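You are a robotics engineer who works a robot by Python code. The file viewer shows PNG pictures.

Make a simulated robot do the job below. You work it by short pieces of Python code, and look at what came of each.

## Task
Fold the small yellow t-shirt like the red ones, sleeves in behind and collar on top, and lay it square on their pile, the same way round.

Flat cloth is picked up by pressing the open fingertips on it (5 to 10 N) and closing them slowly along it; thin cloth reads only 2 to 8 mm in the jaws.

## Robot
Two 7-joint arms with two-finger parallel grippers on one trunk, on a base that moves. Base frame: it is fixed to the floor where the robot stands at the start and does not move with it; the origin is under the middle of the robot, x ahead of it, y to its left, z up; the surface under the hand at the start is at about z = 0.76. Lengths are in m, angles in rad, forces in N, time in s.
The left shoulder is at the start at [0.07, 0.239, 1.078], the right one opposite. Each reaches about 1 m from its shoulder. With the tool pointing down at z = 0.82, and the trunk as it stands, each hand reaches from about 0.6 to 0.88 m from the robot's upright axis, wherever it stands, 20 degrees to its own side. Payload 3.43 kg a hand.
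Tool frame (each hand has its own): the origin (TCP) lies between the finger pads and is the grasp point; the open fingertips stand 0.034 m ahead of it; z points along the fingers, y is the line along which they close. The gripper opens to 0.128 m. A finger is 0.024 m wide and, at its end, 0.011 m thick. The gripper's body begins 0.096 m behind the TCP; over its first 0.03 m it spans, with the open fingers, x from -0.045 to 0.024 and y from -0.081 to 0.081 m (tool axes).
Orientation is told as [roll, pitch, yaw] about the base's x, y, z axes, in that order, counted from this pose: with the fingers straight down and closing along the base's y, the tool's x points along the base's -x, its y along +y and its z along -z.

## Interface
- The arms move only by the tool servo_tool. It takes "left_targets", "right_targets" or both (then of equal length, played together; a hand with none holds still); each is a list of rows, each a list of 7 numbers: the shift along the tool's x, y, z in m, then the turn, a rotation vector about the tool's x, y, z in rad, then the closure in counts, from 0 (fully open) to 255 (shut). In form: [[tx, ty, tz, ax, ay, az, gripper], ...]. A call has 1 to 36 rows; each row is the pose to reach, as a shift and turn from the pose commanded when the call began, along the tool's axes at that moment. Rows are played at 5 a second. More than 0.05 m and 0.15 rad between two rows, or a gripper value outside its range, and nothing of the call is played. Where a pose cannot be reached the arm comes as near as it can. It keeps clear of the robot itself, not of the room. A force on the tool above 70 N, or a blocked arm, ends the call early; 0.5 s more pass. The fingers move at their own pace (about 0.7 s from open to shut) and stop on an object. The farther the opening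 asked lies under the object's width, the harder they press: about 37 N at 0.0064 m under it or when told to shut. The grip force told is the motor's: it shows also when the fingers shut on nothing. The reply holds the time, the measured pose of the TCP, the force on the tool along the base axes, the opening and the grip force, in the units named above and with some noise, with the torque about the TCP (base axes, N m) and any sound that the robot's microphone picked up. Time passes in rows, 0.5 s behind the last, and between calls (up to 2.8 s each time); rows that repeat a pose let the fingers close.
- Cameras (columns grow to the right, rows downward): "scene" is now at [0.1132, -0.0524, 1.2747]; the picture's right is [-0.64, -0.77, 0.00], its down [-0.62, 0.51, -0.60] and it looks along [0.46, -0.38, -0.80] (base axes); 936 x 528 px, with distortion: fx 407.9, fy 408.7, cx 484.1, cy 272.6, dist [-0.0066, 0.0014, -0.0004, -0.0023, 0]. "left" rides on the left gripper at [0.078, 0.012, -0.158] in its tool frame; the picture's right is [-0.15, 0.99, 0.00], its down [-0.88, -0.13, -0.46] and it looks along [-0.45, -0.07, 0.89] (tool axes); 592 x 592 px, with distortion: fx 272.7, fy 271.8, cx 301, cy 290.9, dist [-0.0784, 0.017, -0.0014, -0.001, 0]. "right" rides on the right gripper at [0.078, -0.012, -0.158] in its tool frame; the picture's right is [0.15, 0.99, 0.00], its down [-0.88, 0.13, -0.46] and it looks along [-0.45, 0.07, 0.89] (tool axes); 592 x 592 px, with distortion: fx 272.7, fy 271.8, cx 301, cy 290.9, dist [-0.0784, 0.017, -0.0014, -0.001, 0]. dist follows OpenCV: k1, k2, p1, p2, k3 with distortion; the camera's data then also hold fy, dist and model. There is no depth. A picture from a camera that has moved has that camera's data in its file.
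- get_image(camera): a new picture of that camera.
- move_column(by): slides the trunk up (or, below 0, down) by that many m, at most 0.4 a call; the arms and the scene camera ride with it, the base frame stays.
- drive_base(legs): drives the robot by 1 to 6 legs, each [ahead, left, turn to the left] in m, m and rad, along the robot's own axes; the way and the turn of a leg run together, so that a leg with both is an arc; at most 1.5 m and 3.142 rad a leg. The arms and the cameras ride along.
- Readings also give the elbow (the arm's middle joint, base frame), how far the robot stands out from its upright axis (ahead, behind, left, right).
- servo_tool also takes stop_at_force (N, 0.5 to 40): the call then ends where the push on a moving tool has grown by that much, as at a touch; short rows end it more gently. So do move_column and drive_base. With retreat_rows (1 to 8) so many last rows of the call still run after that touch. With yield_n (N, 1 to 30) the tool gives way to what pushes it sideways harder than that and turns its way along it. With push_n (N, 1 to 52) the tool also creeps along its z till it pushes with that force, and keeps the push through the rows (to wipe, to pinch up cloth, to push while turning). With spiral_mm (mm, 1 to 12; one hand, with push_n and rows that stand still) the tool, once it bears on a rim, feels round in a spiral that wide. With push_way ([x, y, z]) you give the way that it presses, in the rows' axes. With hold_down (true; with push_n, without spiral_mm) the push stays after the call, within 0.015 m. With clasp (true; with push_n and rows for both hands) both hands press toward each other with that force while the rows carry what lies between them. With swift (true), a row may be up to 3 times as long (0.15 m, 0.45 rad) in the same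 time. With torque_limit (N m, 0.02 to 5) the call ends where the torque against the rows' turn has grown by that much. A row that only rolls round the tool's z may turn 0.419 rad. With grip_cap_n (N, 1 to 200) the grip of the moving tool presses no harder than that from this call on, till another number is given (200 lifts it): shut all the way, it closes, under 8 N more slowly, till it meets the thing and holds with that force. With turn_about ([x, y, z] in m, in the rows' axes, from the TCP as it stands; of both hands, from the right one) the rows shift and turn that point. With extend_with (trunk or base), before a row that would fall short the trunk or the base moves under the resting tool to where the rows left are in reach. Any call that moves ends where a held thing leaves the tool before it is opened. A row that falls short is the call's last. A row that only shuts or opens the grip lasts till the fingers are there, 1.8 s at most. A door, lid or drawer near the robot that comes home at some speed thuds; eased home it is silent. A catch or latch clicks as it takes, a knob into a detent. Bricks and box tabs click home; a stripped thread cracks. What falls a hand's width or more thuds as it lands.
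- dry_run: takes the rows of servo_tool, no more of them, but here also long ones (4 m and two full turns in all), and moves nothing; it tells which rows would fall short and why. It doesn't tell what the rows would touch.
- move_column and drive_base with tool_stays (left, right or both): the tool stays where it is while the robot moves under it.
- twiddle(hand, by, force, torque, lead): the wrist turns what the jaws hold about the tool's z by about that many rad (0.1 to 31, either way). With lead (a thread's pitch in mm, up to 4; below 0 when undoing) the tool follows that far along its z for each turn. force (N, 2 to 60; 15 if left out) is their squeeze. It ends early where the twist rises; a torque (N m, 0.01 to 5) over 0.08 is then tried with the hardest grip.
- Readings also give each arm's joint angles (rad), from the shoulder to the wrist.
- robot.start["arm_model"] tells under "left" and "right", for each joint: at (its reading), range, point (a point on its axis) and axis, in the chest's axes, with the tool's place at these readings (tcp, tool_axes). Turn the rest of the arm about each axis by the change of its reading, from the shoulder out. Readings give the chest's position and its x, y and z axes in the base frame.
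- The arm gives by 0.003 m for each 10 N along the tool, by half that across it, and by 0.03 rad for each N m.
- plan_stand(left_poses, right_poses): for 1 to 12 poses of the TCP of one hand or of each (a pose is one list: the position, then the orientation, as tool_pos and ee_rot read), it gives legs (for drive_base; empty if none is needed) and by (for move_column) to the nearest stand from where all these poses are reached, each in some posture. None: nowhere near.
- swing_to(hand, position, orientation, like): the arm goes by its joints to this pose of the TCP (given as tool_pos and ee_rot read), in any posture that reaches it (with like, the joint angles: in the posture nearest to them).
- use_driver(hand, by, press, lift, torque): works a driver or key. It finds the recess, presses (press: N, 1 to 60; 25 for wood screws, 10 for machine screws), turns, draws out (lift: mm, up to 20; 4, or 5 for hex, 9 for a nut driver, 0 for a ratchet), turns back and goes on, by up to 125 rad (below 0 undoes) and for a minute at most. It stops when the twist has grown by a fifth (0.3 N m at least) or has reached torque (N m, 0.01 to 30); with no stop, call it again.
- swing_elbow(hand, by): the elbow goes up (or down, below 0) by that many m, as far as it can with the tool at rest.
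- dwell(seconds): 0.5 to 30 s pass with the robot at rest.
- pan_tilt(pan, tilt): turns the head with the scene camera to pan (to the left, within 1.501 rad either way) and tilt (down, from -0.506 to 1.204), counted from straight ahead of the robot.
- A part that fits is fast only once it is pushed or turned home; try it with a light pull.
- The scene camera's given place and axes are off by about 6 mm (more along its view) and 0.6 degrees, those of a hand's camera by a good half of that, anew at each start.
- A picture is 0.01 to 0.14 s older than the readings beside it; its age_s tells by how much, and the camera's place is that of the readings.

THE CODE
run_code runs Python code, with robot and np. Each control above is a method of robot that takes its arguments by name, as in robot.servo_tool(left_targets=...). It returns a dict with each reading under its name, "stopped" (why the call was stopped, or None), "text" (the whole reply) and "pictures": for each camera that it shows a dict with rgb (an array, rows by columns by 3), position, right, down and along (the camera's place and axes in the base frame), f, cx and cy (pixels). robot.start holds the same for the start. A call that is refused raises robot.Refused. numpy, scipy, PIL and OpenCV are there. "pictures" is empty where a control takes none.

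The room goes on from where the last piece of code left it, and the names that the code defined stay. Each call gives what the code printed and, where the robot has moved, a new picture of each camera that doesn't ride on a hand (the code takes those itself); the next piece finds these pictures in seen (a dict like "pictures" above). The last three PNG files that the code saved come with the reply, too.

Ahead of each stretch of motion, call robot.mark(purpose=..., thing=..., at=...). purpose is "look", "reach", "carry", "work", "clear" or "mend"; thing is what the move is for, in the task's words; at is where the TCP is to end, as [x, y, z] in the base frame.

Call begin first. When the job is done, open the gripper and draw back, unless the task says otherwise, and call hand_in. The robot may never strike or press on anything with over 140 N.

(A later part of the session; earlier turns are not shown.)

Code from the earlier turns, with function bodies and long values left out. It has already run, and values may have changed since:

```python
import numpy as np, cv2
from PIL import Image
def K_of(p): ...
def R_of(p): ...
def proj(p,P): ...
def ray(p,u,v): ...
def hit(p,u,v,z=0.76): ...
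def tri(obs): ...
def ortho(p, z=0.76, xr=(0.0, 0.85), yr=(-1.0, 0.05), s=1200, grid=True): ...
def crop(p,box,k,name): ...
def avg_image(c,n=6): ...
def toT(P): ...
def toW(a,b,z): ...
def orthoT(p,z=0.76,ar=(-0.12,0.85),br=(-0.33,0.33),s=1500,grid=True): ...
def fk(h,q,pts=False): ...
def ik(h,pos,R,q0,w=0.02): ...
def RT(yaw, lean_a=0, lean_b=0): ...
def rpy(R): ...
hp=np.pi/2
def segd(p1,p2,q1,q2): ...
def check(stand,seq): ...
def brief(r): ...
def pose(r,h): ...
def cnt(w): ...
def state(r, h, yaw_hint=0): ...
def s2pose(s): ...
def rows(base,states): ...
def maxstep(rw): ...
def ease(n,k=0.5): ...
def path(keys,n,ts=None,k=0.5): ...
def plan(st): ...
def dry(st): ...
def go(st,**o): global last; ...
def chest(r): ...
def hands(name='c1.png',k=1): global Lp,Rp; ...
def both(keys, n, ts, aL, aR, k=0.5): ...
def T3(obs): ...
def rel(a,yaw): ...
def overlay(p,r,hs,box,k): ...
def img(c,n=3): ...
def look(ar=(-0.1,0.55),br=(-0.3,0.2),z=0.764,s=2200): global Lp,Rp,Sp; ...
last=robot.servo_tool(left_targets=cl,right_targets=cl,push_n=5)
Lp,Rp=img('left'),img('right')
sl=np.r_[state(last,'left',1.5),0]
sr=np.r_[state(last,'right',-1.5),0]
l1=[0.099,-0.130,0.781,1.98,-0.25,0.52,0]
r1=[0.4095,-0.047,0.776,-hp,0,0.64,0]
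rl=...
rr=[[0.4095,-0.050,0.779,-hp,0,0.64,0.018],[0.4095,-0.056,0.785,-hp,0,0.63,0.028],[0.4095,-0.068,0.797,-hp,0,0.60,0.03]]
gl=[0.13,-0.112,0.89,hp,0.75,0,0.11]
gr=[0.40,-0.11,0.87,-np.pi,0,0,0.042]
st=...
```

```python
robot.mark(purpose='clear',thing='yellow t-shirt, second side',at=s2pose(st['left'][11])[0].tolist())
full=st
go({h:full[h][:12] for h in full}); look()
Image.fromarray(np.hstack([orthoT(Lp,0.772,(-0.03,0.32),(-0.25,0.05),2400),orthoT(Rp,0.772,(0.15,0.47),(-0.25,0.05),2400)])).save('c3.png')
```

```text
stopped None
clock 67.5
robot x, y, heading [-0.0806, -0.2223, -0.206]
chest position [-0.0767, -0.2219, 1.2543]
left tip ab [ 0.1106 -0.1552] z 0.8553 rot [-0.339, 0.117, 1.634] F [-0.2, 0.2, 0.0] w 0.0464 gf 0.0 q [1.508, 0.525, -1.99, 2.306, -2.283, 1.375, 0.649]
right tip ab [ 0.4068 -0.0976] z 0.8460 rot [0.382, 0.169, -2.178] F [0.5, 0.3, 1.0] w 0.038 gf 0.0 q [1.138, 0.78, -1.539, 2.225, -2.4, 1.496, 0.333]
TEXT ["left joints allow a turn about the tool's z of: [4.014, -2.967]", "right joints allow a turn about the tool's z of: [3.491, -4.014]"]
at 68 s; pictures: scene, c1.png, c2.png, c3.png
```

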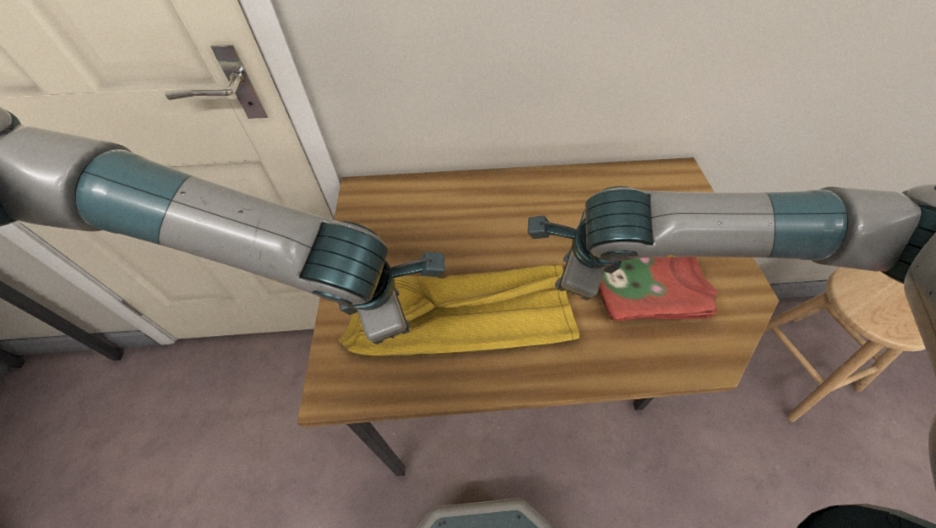

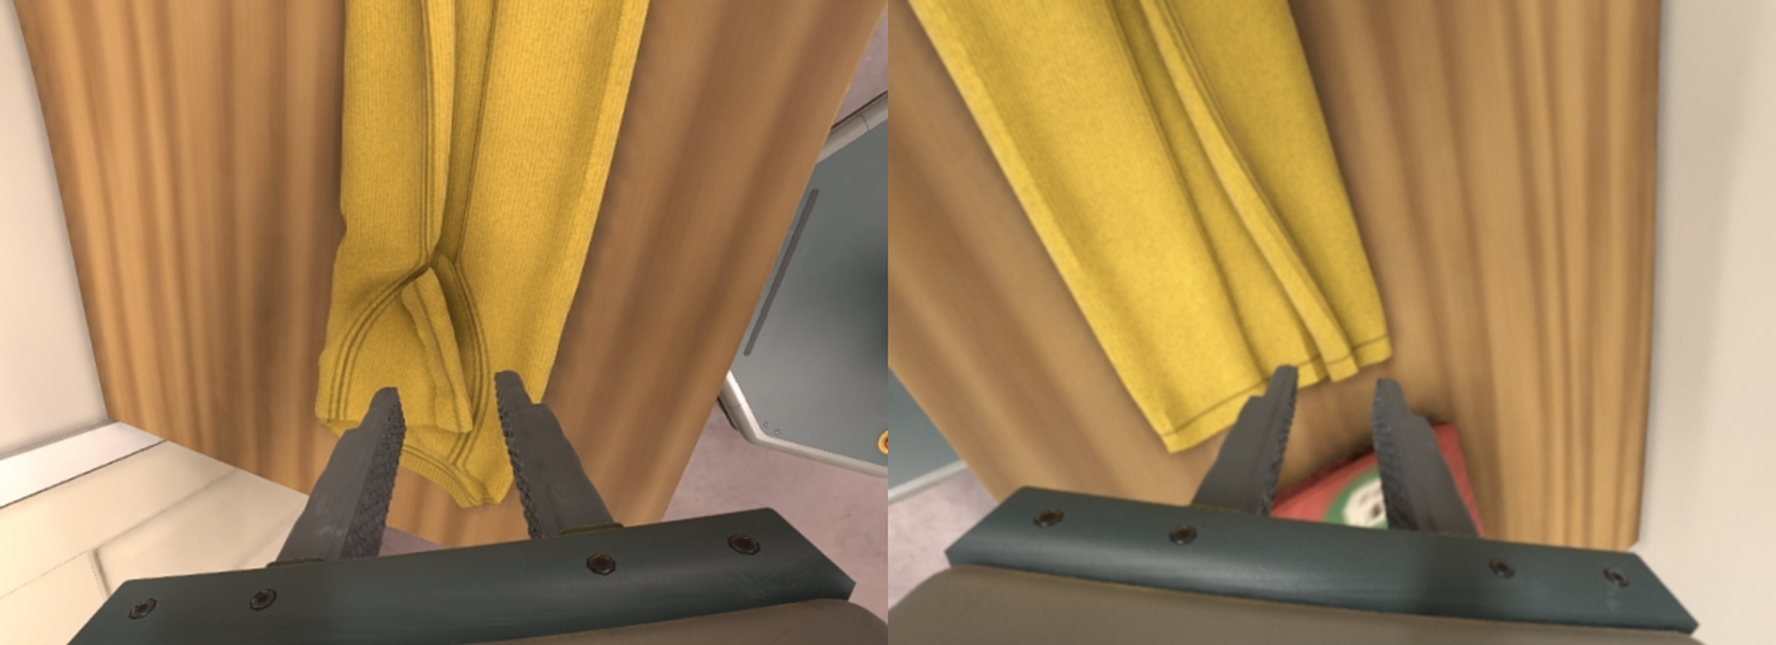

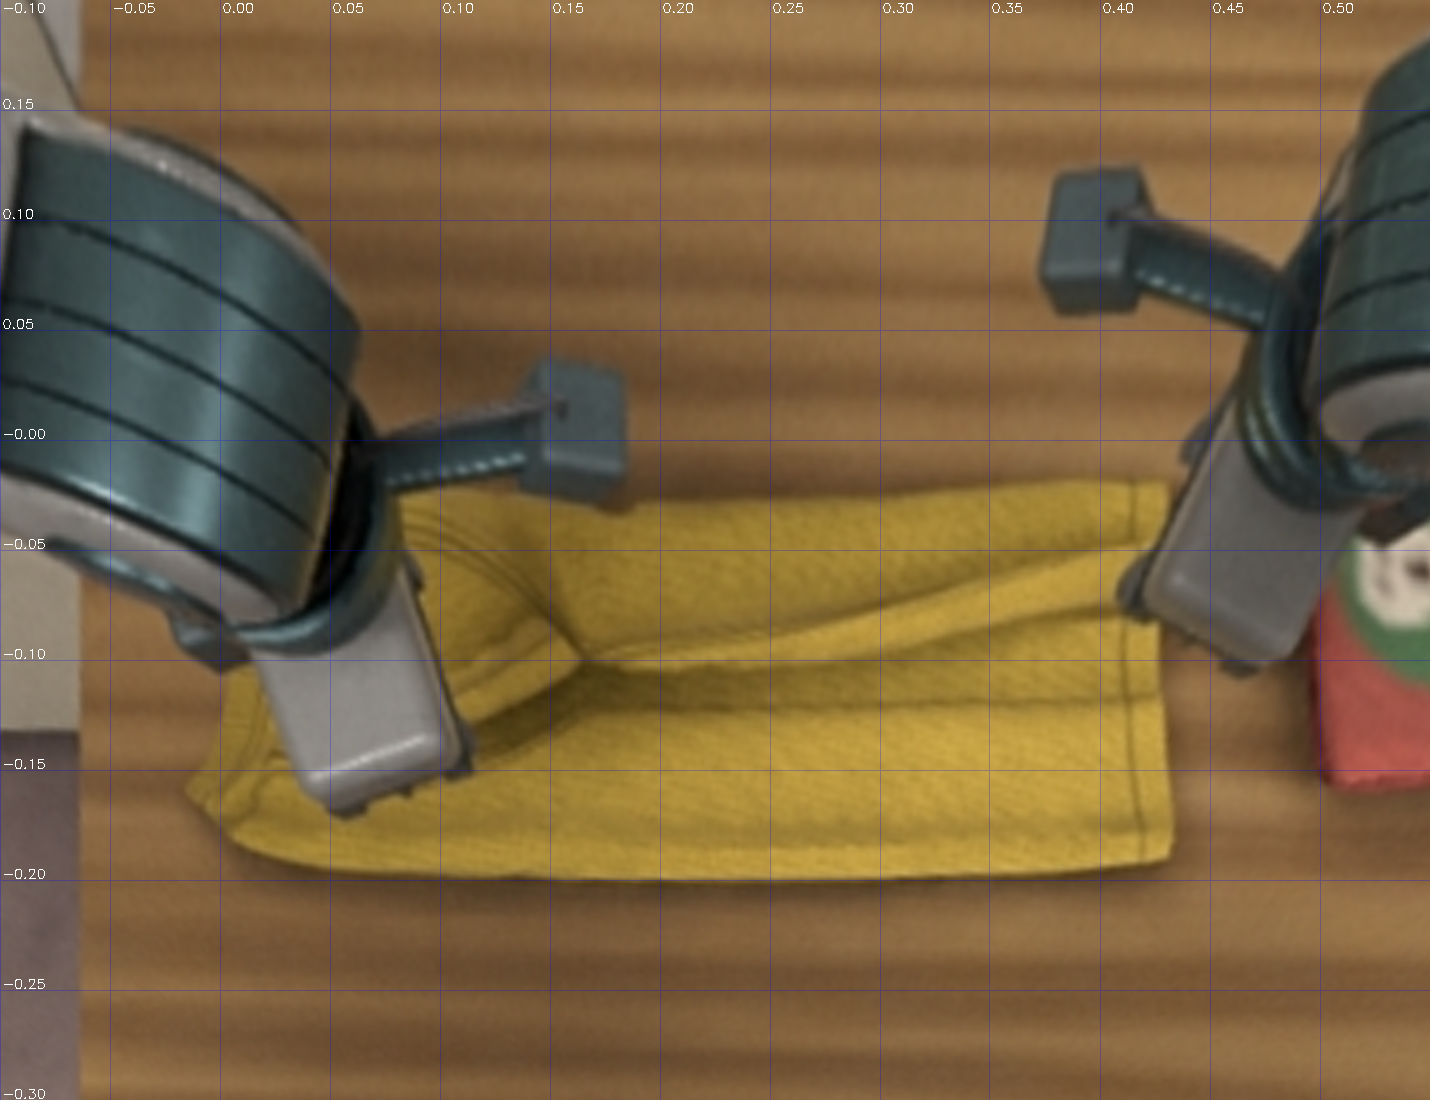

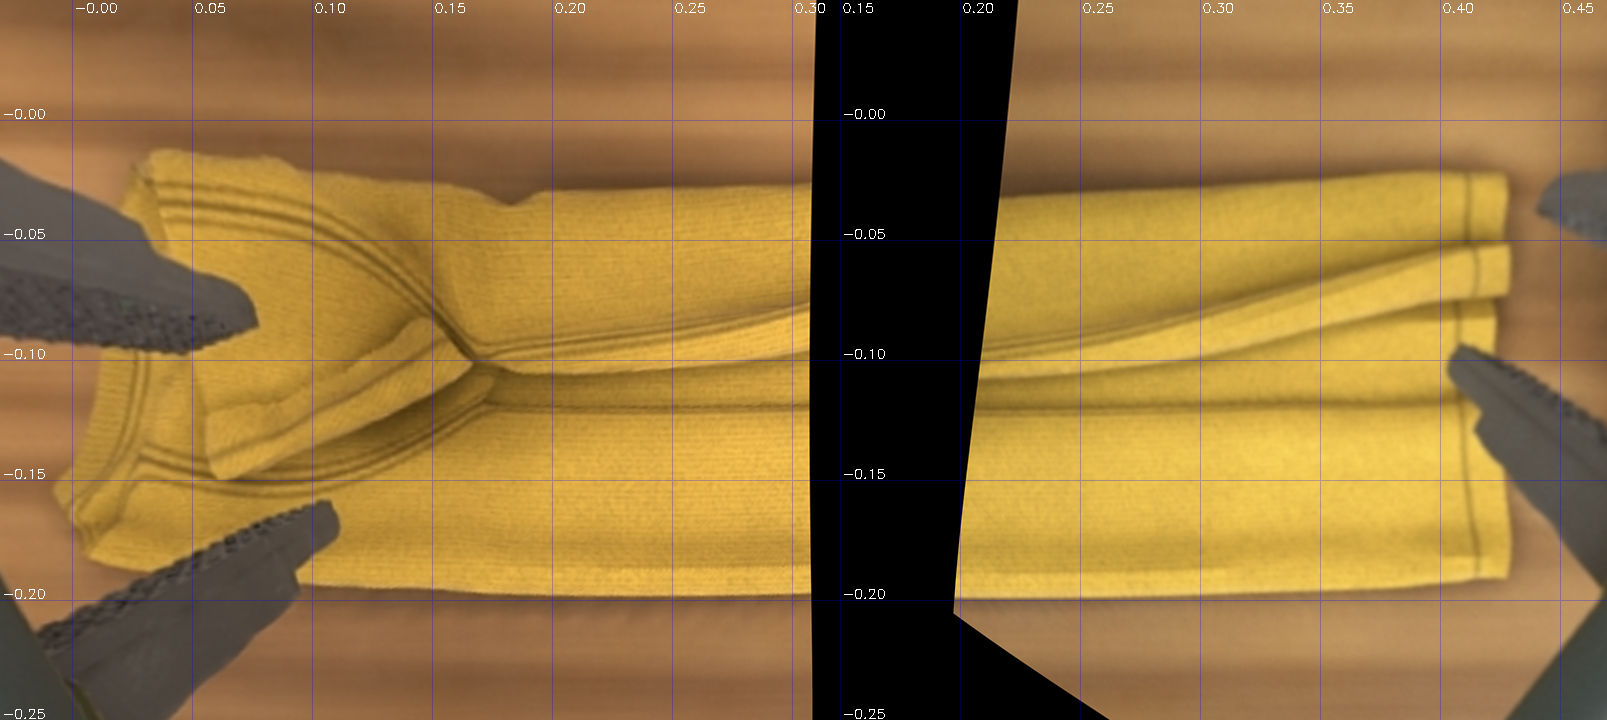

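```python
crop(Lp,(190,60,430,360),5,'c1.png'); crop(Rp,(120,60,380,320),5,'c2.png'); crop(Sp,(330,250,590,370),6,'c3.png')
for q in (Lp,Rp,Sp): print(toT(q['position']),q['position'][2])
```

```text
[ 0.1844511  -0.21187433] 1.0407
[ 0.33075258 -0.15603117] 1.0308
[ 0.22544377 -0.51915168] 1.4498
at 68 s; pictures: c1.png, c2.png, c3.png
```

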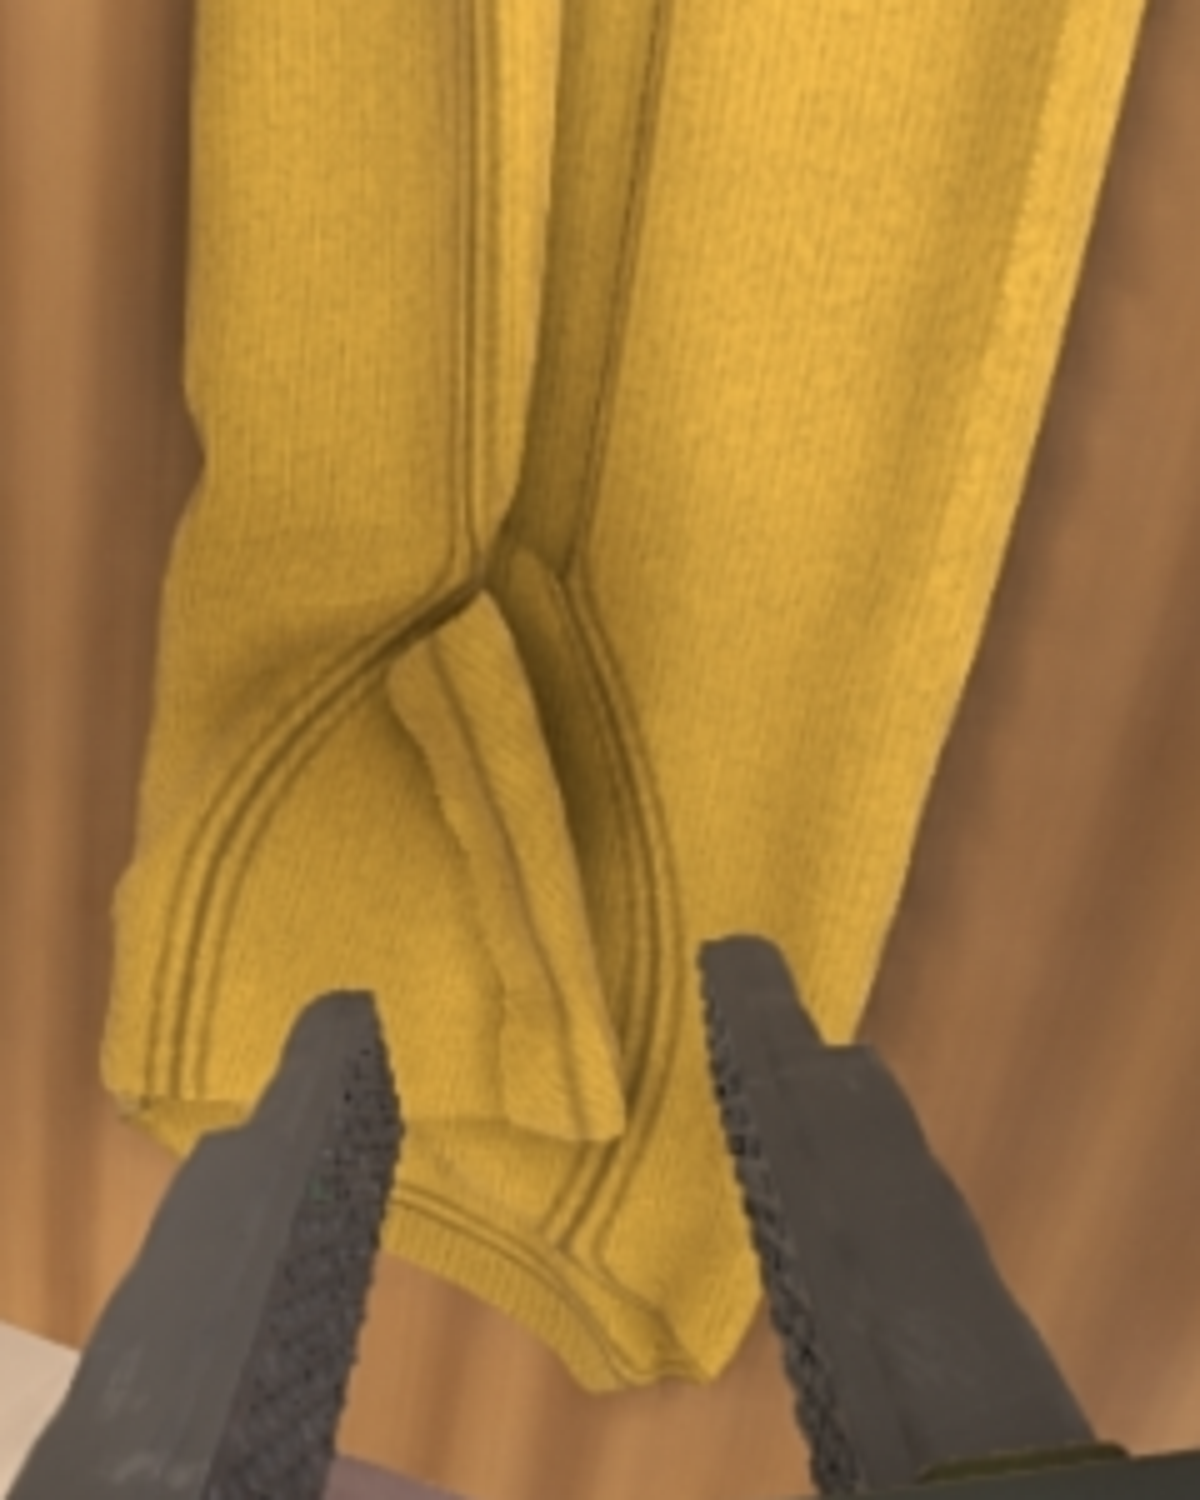

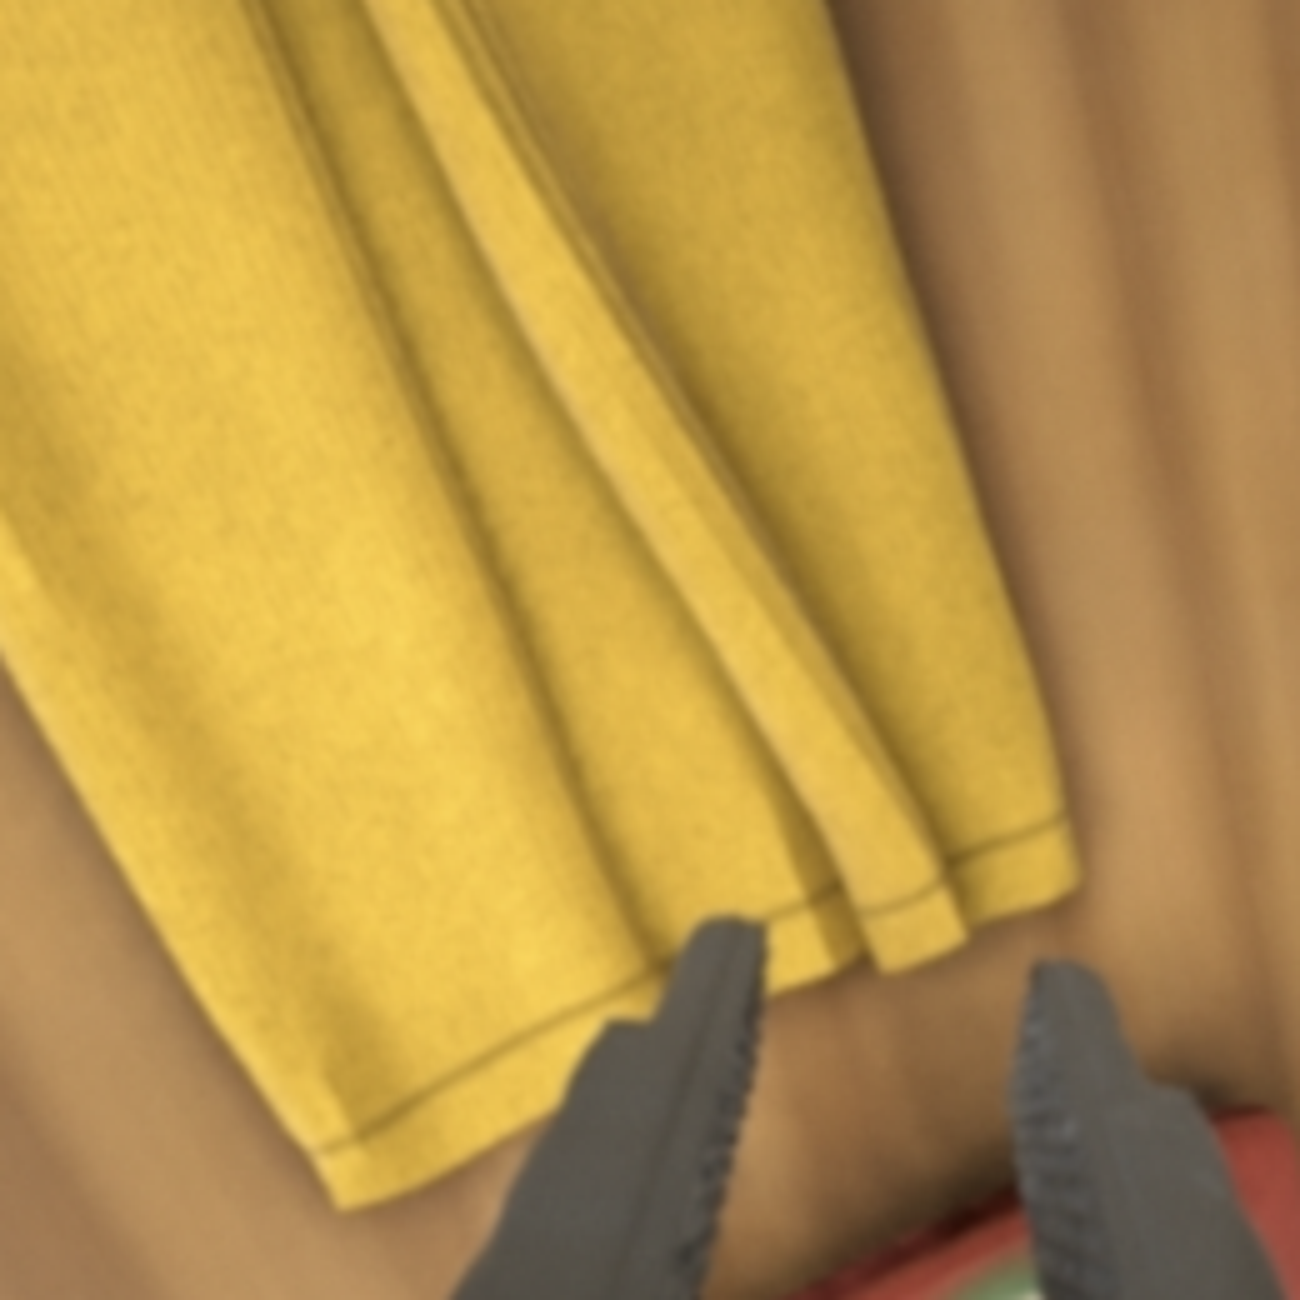

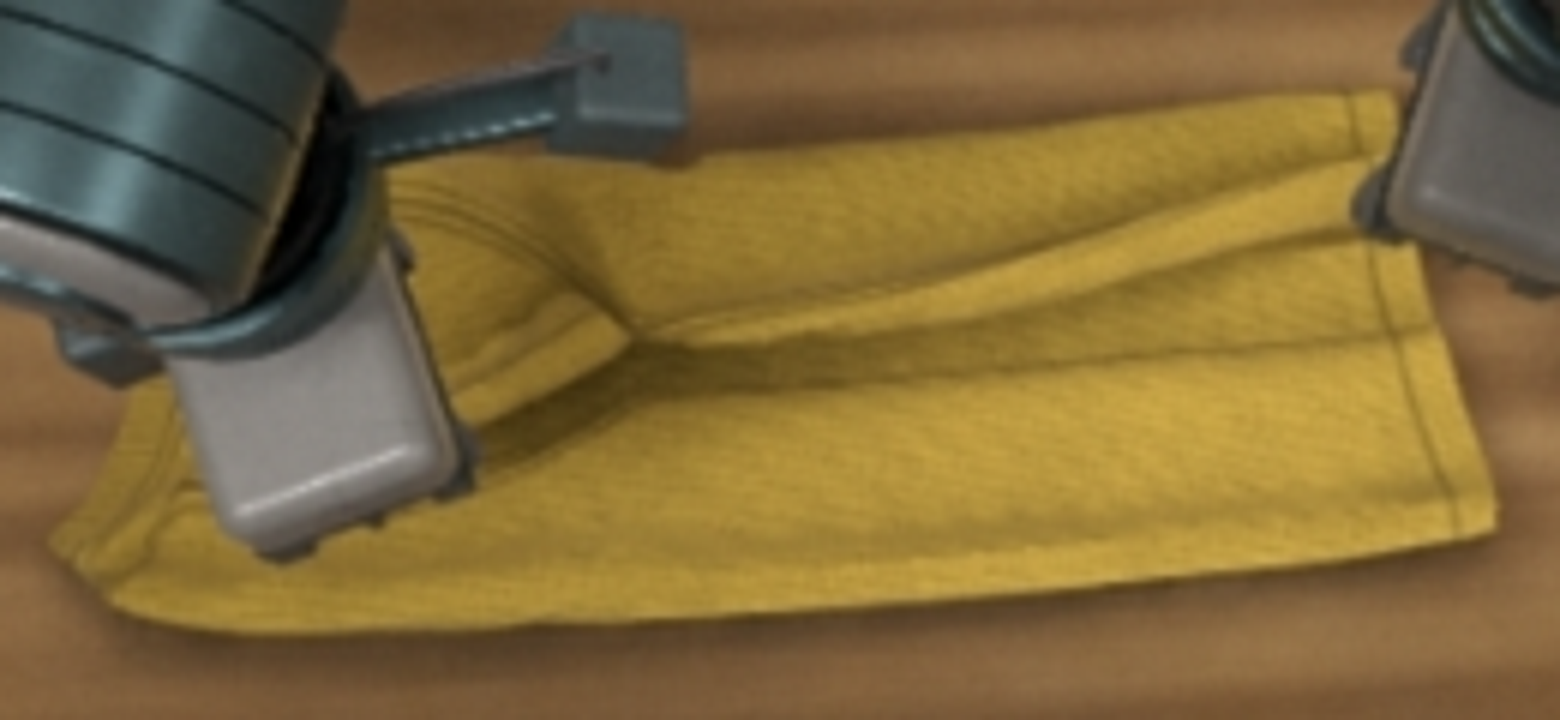

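```python
Lc=lambda u,v:(Lp,190+u/5-.5,60+v/5-.5); Rc_=lambda u,v:(Rp,120+u/5-.5,60+v/5-.5); Sc=lambda u,v:(Sp,330+u/6-.5,250+v/6-.5)
for n,o in {'pit2':[Lc(483,575),Sc(635,338)],'cuff':[Lc(388,680),Sc(572,290)],'collarN':[Lc(592,1390),Sc(50,545)],'pit1':[Lc(570,580),Sc(640,402)],
 'shN':[Lc(710,1383),Sc(108,600)],'shpt':[Lc(565,1250),Sc(183,495)],
 'tail':[Rc_(945,878),Sc(1362,160)],'hemF':[Rc_(1080,883),Sc(1393,92)],'hemN':[Rc_(342,1210),Sc(1497,528)],'flap1':[Rc_(655,968),Sc(1398,335)]}.items(): print(n,T3(o))
```

```text
pit2 (array([ 0.1668, -0.0942,  0.7552]), array([0.0021, 0.0021]))
cuff (array([ 0.1441, -0.075 ,  0.7564]), array([0., 0.]))
collarN (array([-0.0214, -0.1511,  0.7496]), array([0.0019, 0.0019]))
pit1 (array([ 0.1672, -0.1064,  0.7344]), array([0.0029, 0.0029]))
shN (array([ 0.0059, -0.1825,  0.7706]), array([0.0014, 0.0014]))
shpt (array([ 0.0194, -0.1384,  0.7534]), array([0.0023, 0.0023]))
tail (array([ 0.4134, -0.0534,  0.7721]), array([0.0006, 0.0006]))
hemF (array([ 0.4334, -0.0144,  0.7558]), array([0.0003, 0.0003]))
hemN (array([ 0.4302, -0.1911,  0.7672]), array([0.0005, 0.0005]))
flap1 (array([ 0.414 , -0.1148,  0.7577]), array([0.0018, 0.0018]))
at 68 s; pictures: none, as the robot has not moved
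```

```python
PI=np.pi
sl=np.r_[state(last,'left',1.5),0.046]; sr=np.r_[state(last,'right',-2),0.038]
for yw in (-PI,0):
    seq=[[0.40,-0.118,0.85,yw,0,0,.04],[0.40,-0.118,0.765,yw,0,0,.04],[0.35,-0.118,0.88,yw,-0.2,0,0],[0.22,-0.118,0.94,yw,0.1,0,0],[0.11,-0.118,0.88,yw,0.45,0,0],[0.065,-0.118,0.795,yw,0.75,0,0],[0.03,-0.118,0.85,yw,0.7,0,.03],
     [0.2,-0.11,0.88,yw,-0.3,0,.06],[0.22,-0.11,0.78,yw,-0.7,0,.06],[0.3,-0.1,1.0,yw,-0.2,0,0],[0.74,-0.075,1.02,yw,0.1,0,0],[0.6,-0.075,0.92,yw,0.5,0,0],[0.51,-0.075,0.81,yw,0.85,0,0]]
    d=robot.dry_run(right_targets=rows(pose(last,'right'),seq)); print(yw,d['text'])
seq=[[0.05,-0.045,0.83,hp,0.3,0,.02],[0.05,-0.045,0.77,hp,0.3,0,.02],[0.15,-0.1,0.83,hp,0.8,0,.11],[0.2,-0.11,0.775,hp,0.9,0,.11],[0.08,-0.11,0.87,hp,0.9,0,.11],[-0.15,-0.1,0.95,hp,0.5,0,.11]]
d=robot.dry_run(left_targets=rows(pose(last,'left'),seq)); print(d['text'])
```

```text
-3.141592653589793 right hand would fall short: row 6, 7, 8 (row 6: the arm would meet the other arm; short by 0.06 m and 0.175 rad; another posture of the arm reaches the last pose; with extend_with the robot looks for a place from which the rows are in reach)
0 right hand would fall short: row 5, 6, 7, 8 (row 5: the arm would meet the other arm; short by 0.086 m and 0.244 rad; another posture of the arm reaches the last pose; with extend_with the robot looks for a place from which the rows are in reach)
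every row is in reach
at 68 s; pictures: scene
```

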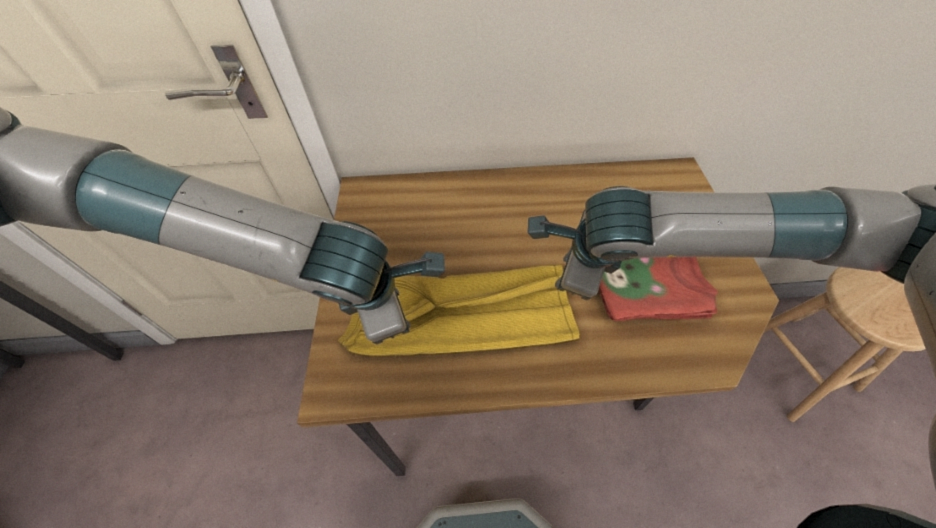

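```python
yw=-PI
for le in (0.75,0.55):
    seqR=[[0.40,-0.118,0.85,yw,0,0,.04],[0.40,-0.118,0.765,yw,0,0,.04],[0.40,-0.118,0.765,yw,0,0,0],[0.40,-0.118,0.765,yw,0,0,0],[0.35,-0.118,0.88,yw,-0.2,0,0],[0.2,-0.118,0.935,yw,0.0,0,0],[0.2,-0.118,0.935,yw,0.0,0,0],[0.11,-0.118,0.88,yw,0.35,0,0],[0.065,-0.118,0.795,yw,le,0,0],[0.03,-0.118,0.85,yw,le-0.1,0,.03],
     [0.2,-0.11,0.88,yw,-0.3,0,.06],[0.22,-0.11,0.78,yw,-0.7,0,.06],[0.3,-0.1,1.0,yw,-0.2,0,0],[0.74,-0.075,1.02,yw,0.1,0,0],[0.6,-0.075,0.92,yw,0.5,0,0],[0.51,-0.075,0.81,yw,0.85,0,0]]
    away=[-0.22,-0.1,0.98,hp,0.7,0,.11]
    seqL=[[0.05,-0.045,0.83,hp,0.3,0,.02],[0.05,-0.045,0.77,hp,0.3,0,.02],[0.15,-0.1,0.83,hp,0.8,0,.11]]+[[0.2,-0.11,0.775,hp,0.9,0,.11]]*3+[[0.06,-0.11,0.86,hp,0.9,0,.11],[-0.12,-0.1,0.93,hp,0.8,0,.11]]+[away]*8
    d=robot.dry_run(left_targets=rows(pose(last,'left'),seqL),right_targets=rows(pose(last,'right'),seqR)); print(le,d['text'])
```

```text
0.75 right hand would fall short: row 9, 10, 11 (row 9: joint 2 at its end (1 is at the shoulder); short by 0.053 m and 0.192 rad; another posture of the arm reaches the last pose; with extend_with the robot looks for a place from which the rows are in reach)
0.55 right hand would fall short: row 9, 10 (row 9: the arm would meet the robot's body; short by 0.027 m and 0.052 rad; another posture of the arm reaches the last pose; with extend_with the robot looks for a place from which the rows are in reach)
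at 68 s; pictures: scene
```

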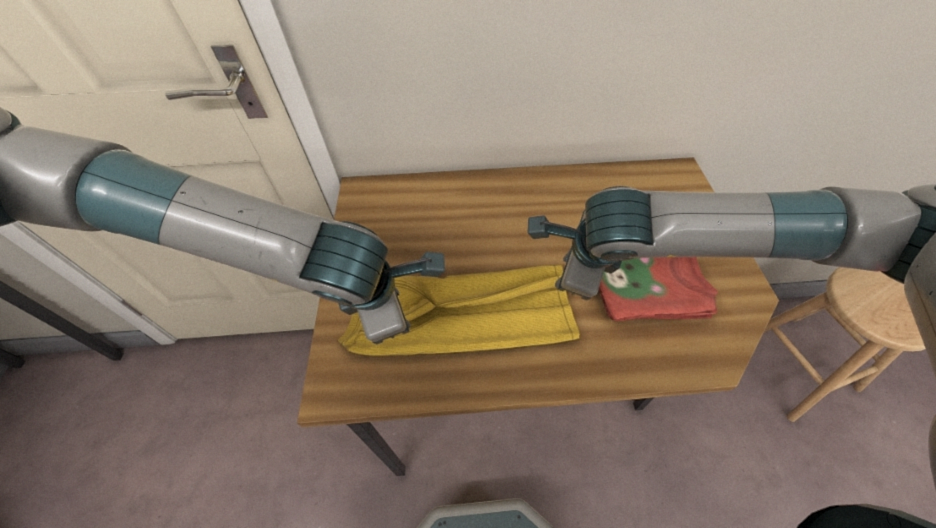

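```python
print('shelf legs',toT(hit(Sp,118,357,0)),toT(hit(Sp,20,365,0)))
robot.mark(purpose='reach',thing='yellow t-shirt, hem',at=toW(0.40,-0.118,0.797).tolist())
last=robot.drive_base(legs=[[0,0.11,0]],tool_stays='both'); brief(last)
le=0.78
seqR[8][4]=le; seqR[9][4]=le-0.1
away=[-0.27,-0.12,0.98,hp,0.7,0,.11]; seqL[8:]=[away]*8
d=robot.dry_run(left_targets=rows(pose(last,'left'),seqL),right_targets=rows(pose(last,'right'),seqR)); print(le,d['text'])
```

```text
shelf legs [-1.10878991  0.23235084] [-1.46232206  0.2267475 ]
stopped None
clock 70.7
robot x, y, heading [-0.055, -0.1147, -0.205]
chest position [-0.0547, -0.1156, 1.2539]
left tip ab [ 0.1115 -0.1548] z 0.8545 rot [-0.339, 0.115, 1.634] F [0.0, 0.2, 0.2] w 0.0464 gf 0.0 q [1.473, 0.248, -1.915, 2.149, -2.201, 1.45, 0.737]
right tip ab [ 0.4081 -0.0975] z 0.8455 rot [0.384, 0.169, -2.18] F [0.1, 0.4, 0.8] w 0.038 gf 0.0 q [1.134, 1.051, -1.536, 2.222, -2.361, 1.295, 0.143]
0.78 every row is in reach
at 71 s; pictures: scene
```

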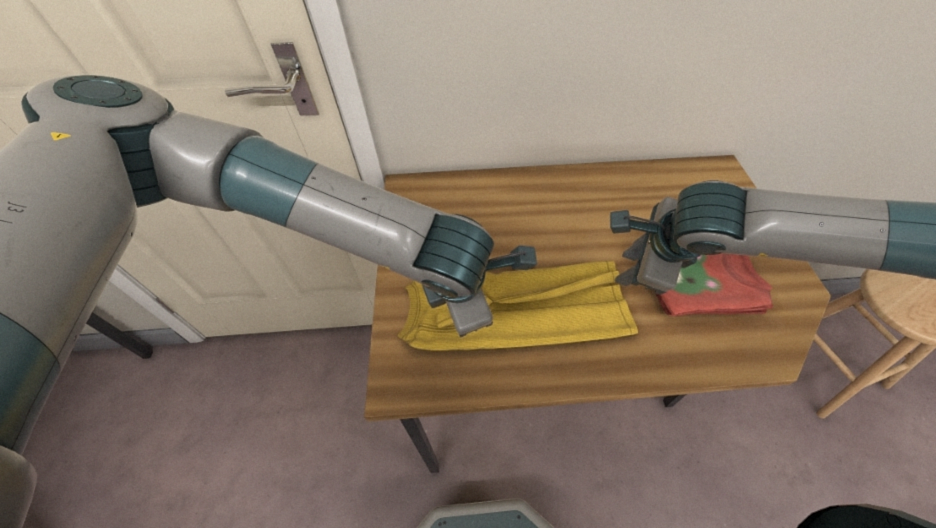

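```python
sl=np.r_[state(last,'left',1.5),0.046]; sr=np.r_[state(last,'right',-2),0.038]
W3=0.04
gl=[0.054,-0.045,0.80,hp,0,0,0.02]; gr=[0.394,-0.118,0.80,-PI,0,0,W3]
st={'left':path([sl,[0.064,-0.062,0.835,1.6,0.02,0.06,0.024],gl],12,[0,0.68,1],0.3),'right':path([sr,[0.396,-0.114,0.83,-2.9,0,0.08,W3],gr],12,[0,0.7,1],0.3)}
d=dry(st)
if 'every row' in d['text']:
    go(st); look()
    Image.fromarray(np.hstack([orthoT(Lp,0.768,(-0.03,0.32),(-0.25,0.05),2400),orthoT(Rp,0.768,(0.18,0.50),(-0.25,0.05),2400)])).save('c3.png')
```

```text
{'left_targets': (np.float64(0.0166), np.float64(0.059), np.float64(0.059)), 'right_targets': (np.float64(0.0088), np.float64(0.13), np.float64(0.13))}
every row is in reach
stopped None
clock 73.7
robot x, y, heading [-0.055, -0.1147, -0.205]
chest position [-0.054, -0.1155, 1.2548]
left tip ab [ 0.0536 -0.0452] z 0.8002 rot [-0.004, 0.0, 1.358] F [-0.3, 0.1, -0.4] w 0.0194 gf 0.0 q [1.457, 0.325, -1.904, 1.573, -1.693, 1.201, -0.286]
right tip ab [ 0.3942 -0.1179] z 0.7995 rot [-0.003, -0.002, 2.93] F [-0.2, 0.2, 0.9] w 0.038 gf 0.1 q [1.056, 0.895, -1.384, 1.929, -1.946, 1.473, 1.025]
TEXT ["left joints allow a turn about the tool's z of: [2.618, -3.316]", "right joints allow a turn about the tool's z of: [2.094, -4.014]"]
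at 74 s; pictures: scene, c1.png, c2.png, c3.png
```

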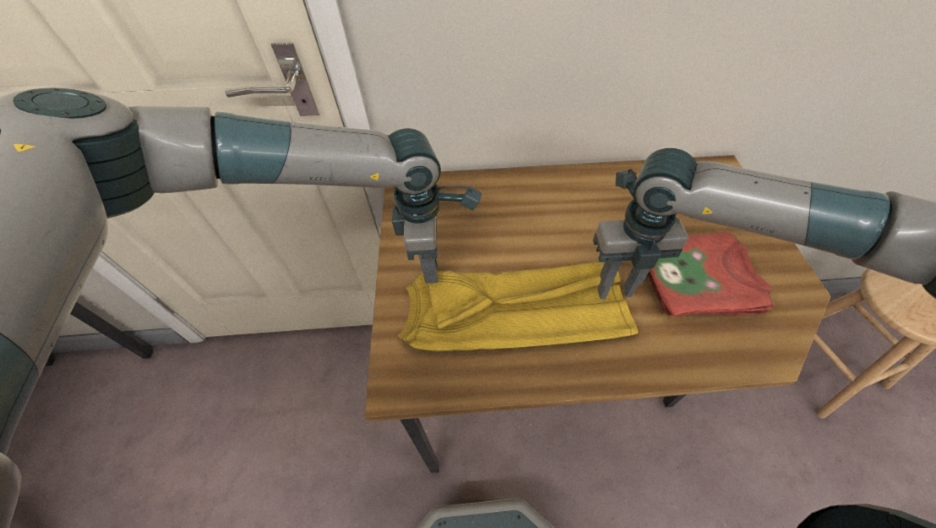

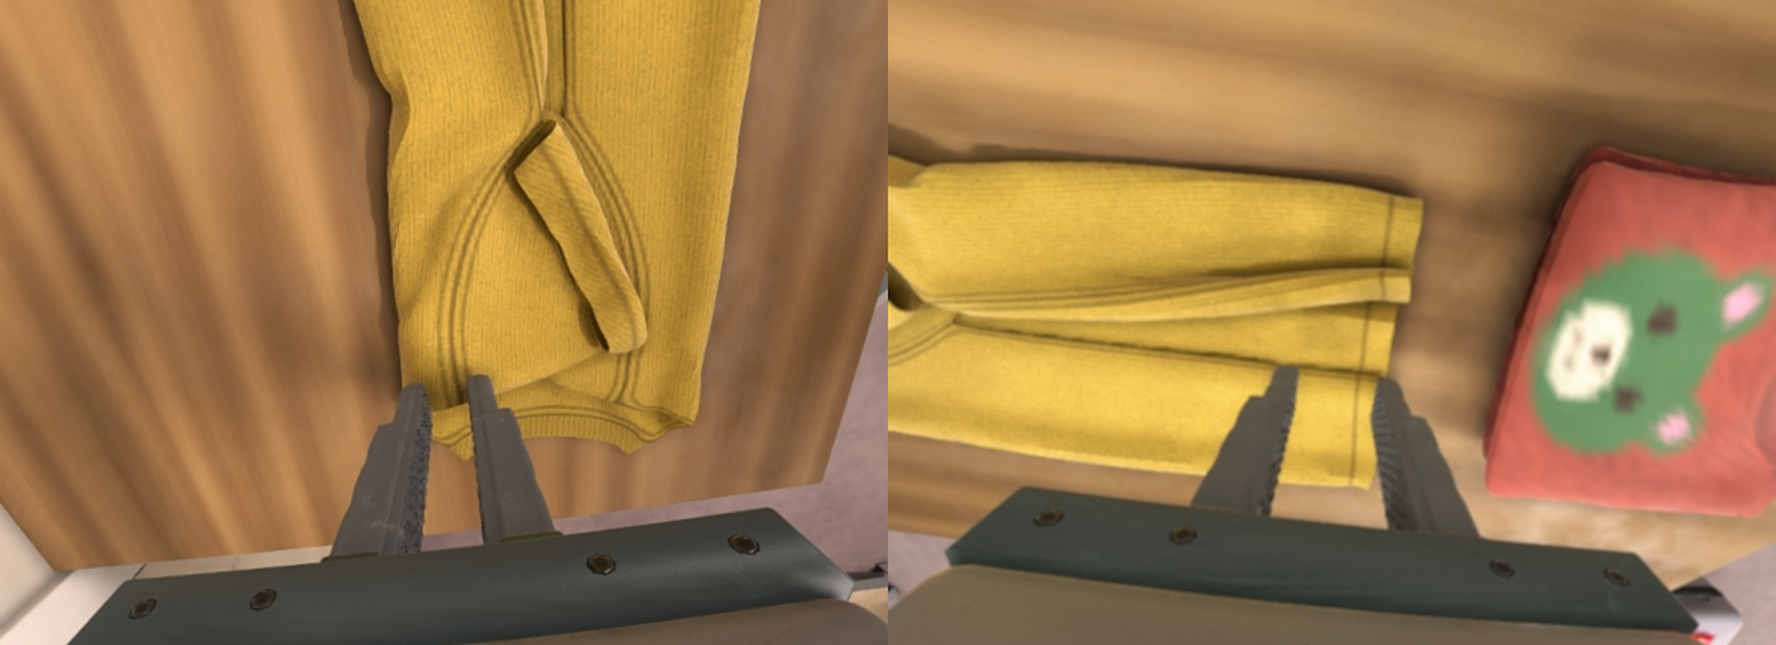

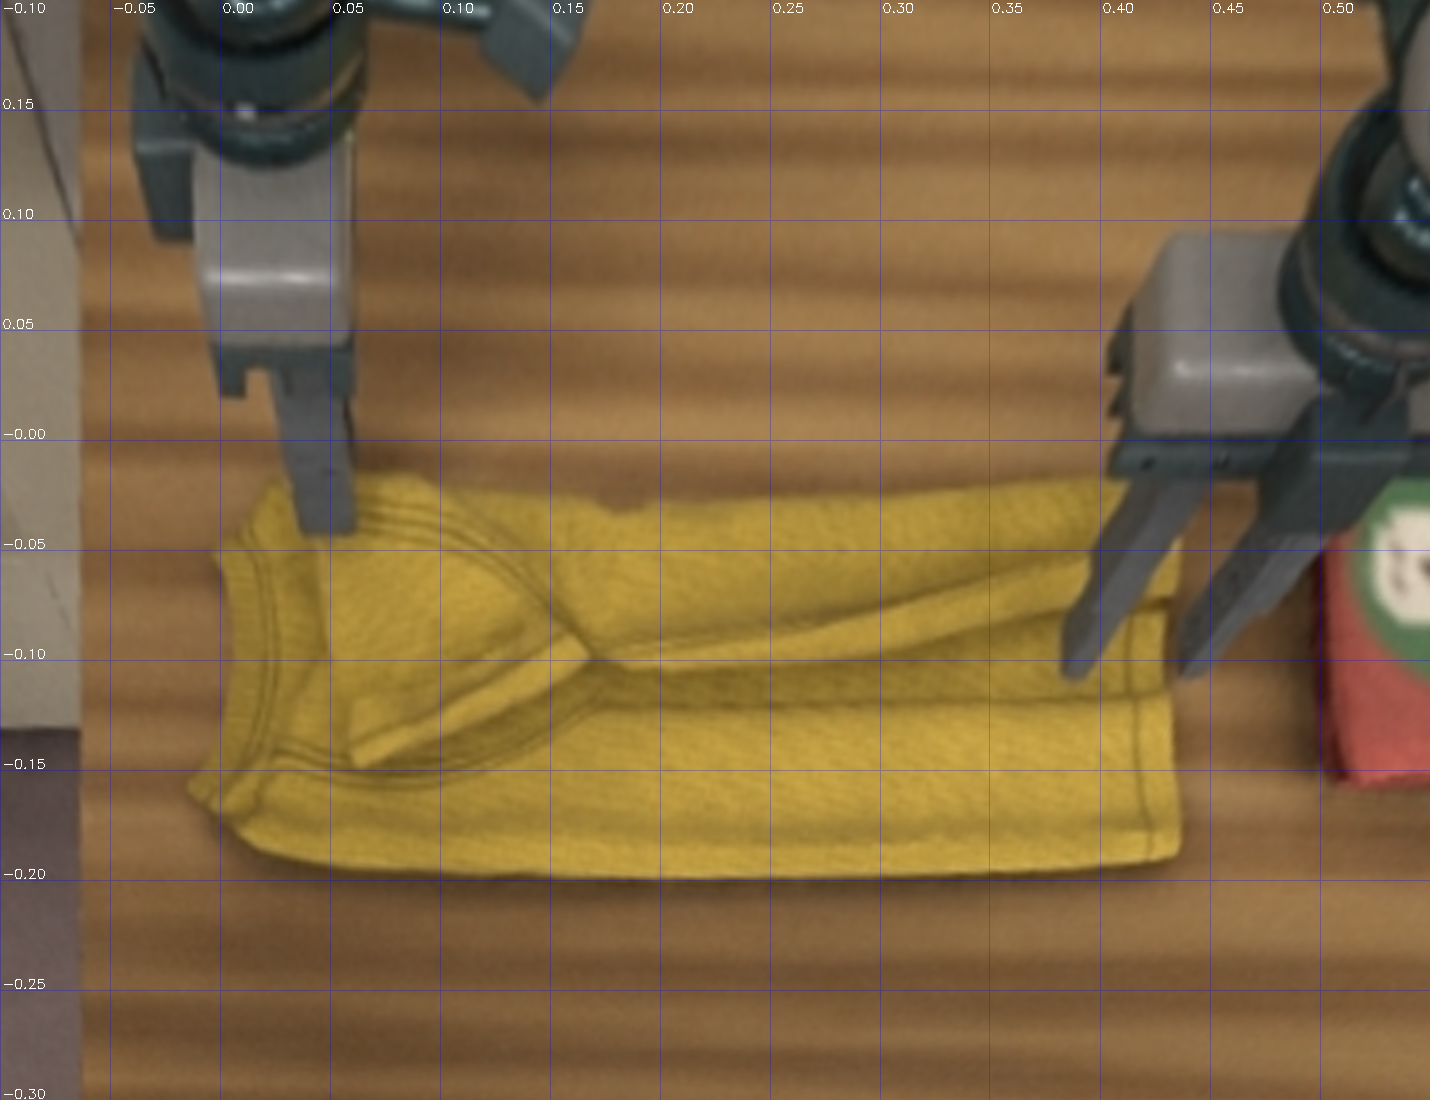

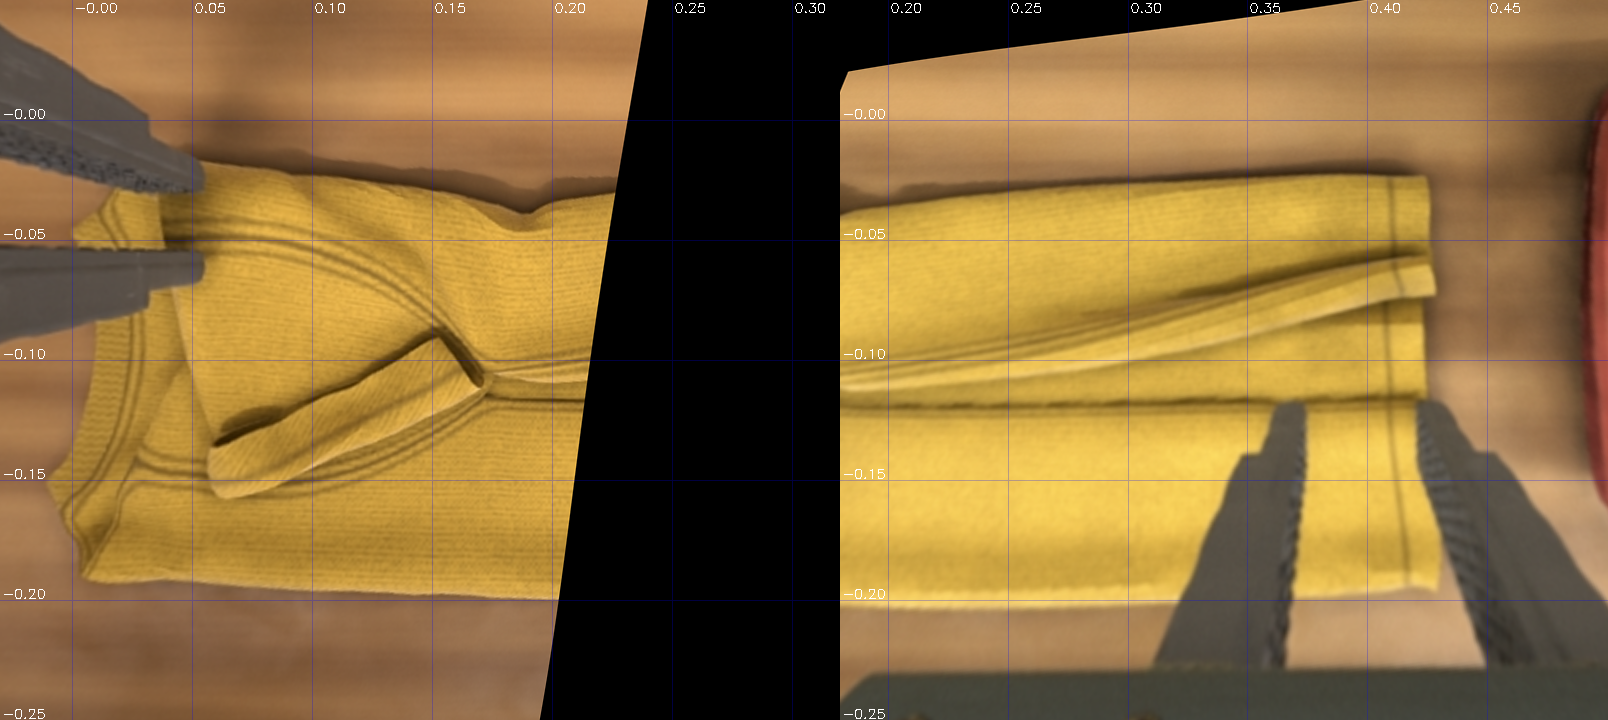

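```python
sl=np.r_[state(last,'left',1.5),0.02]; sr=np.r_[state(last,'right',-3),W3]
gl=[0.056,-0.042,0.776,hp,0,0,0.02]; gr=[0.3945,-0.120,0.775,-PI,0,0,W3]
go({'left':path([sl,gl],3),'right':path([sr,gr],3)})
last=robot.servo_tool(left_targets=[[0,0,0,0,0,0,cnt(0.02)]]*7,right_targets=[[0,0,0,0,0,0,cnt(W3)]]*7,push_n=7); brief(last)
hands()
```

```text
stopped None
clock 75.3
robot x, y, heading [-0.055, -0.1147, -0.207]
chest position [-0.054, -0.1156, 1.2548]
left tip ab [ 0.0564 -0.0419] z 0.7757 rot [0.007, -0.002, 1.368] F [-0.6, 0.2, 0.3] w 0.0194 gf 0.0 q [1.417, 0.302, -1.911, 1.511, -1.702, 1.183, -0.307]
right tip ab [ 0.3946 -0.1198] z 0.7754 rot [0.004, 0.0, 2.936] F [0.1, 0.2, 0.7] w 0.038 gf 0.1 q [1.021, 0.885, -1.4, 1.902, -1.986, 1.442, 1.016]
TEXT ["left joints allow a turn about the tool's z of: [2.618, -3.316]", "right joints allow a turn about the tool's z of: [2.094, -4.014]"]
stopped None
clock 76.9
robot x, y, heading [-0.0551, -0.1147, -0.207]
chest position [-0.0552, -0.1152, 1.255]
left tip ab [ 0.0566 -0.0423] z 0.7652 rot [0.007, -0.002, 1.368] F [-0.8, -0.2, 4.9] w 0.0194 gf 0.0 q [1.4, 0.297, -1.915, 1.494, -1.712, 1.171, -0.314]
right tip ab [ 0.394  -0.1199] z 0.7643 rot [0.005, 0.0, 2.936] F [-0.2, -0.4, 6.6] w 0.0382 gf 0.5 q [1.005, 0.874, -1.405, 1.883, -2.004, 1.426, 1.009]
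TEXT ["left joints allow a turn about the tool's z of: [2.618, -3.316]", "right joints allow a turn about the tool's z of: [2.094, -4.189]"]
at 77 s; pictures: scene, c1.png
```

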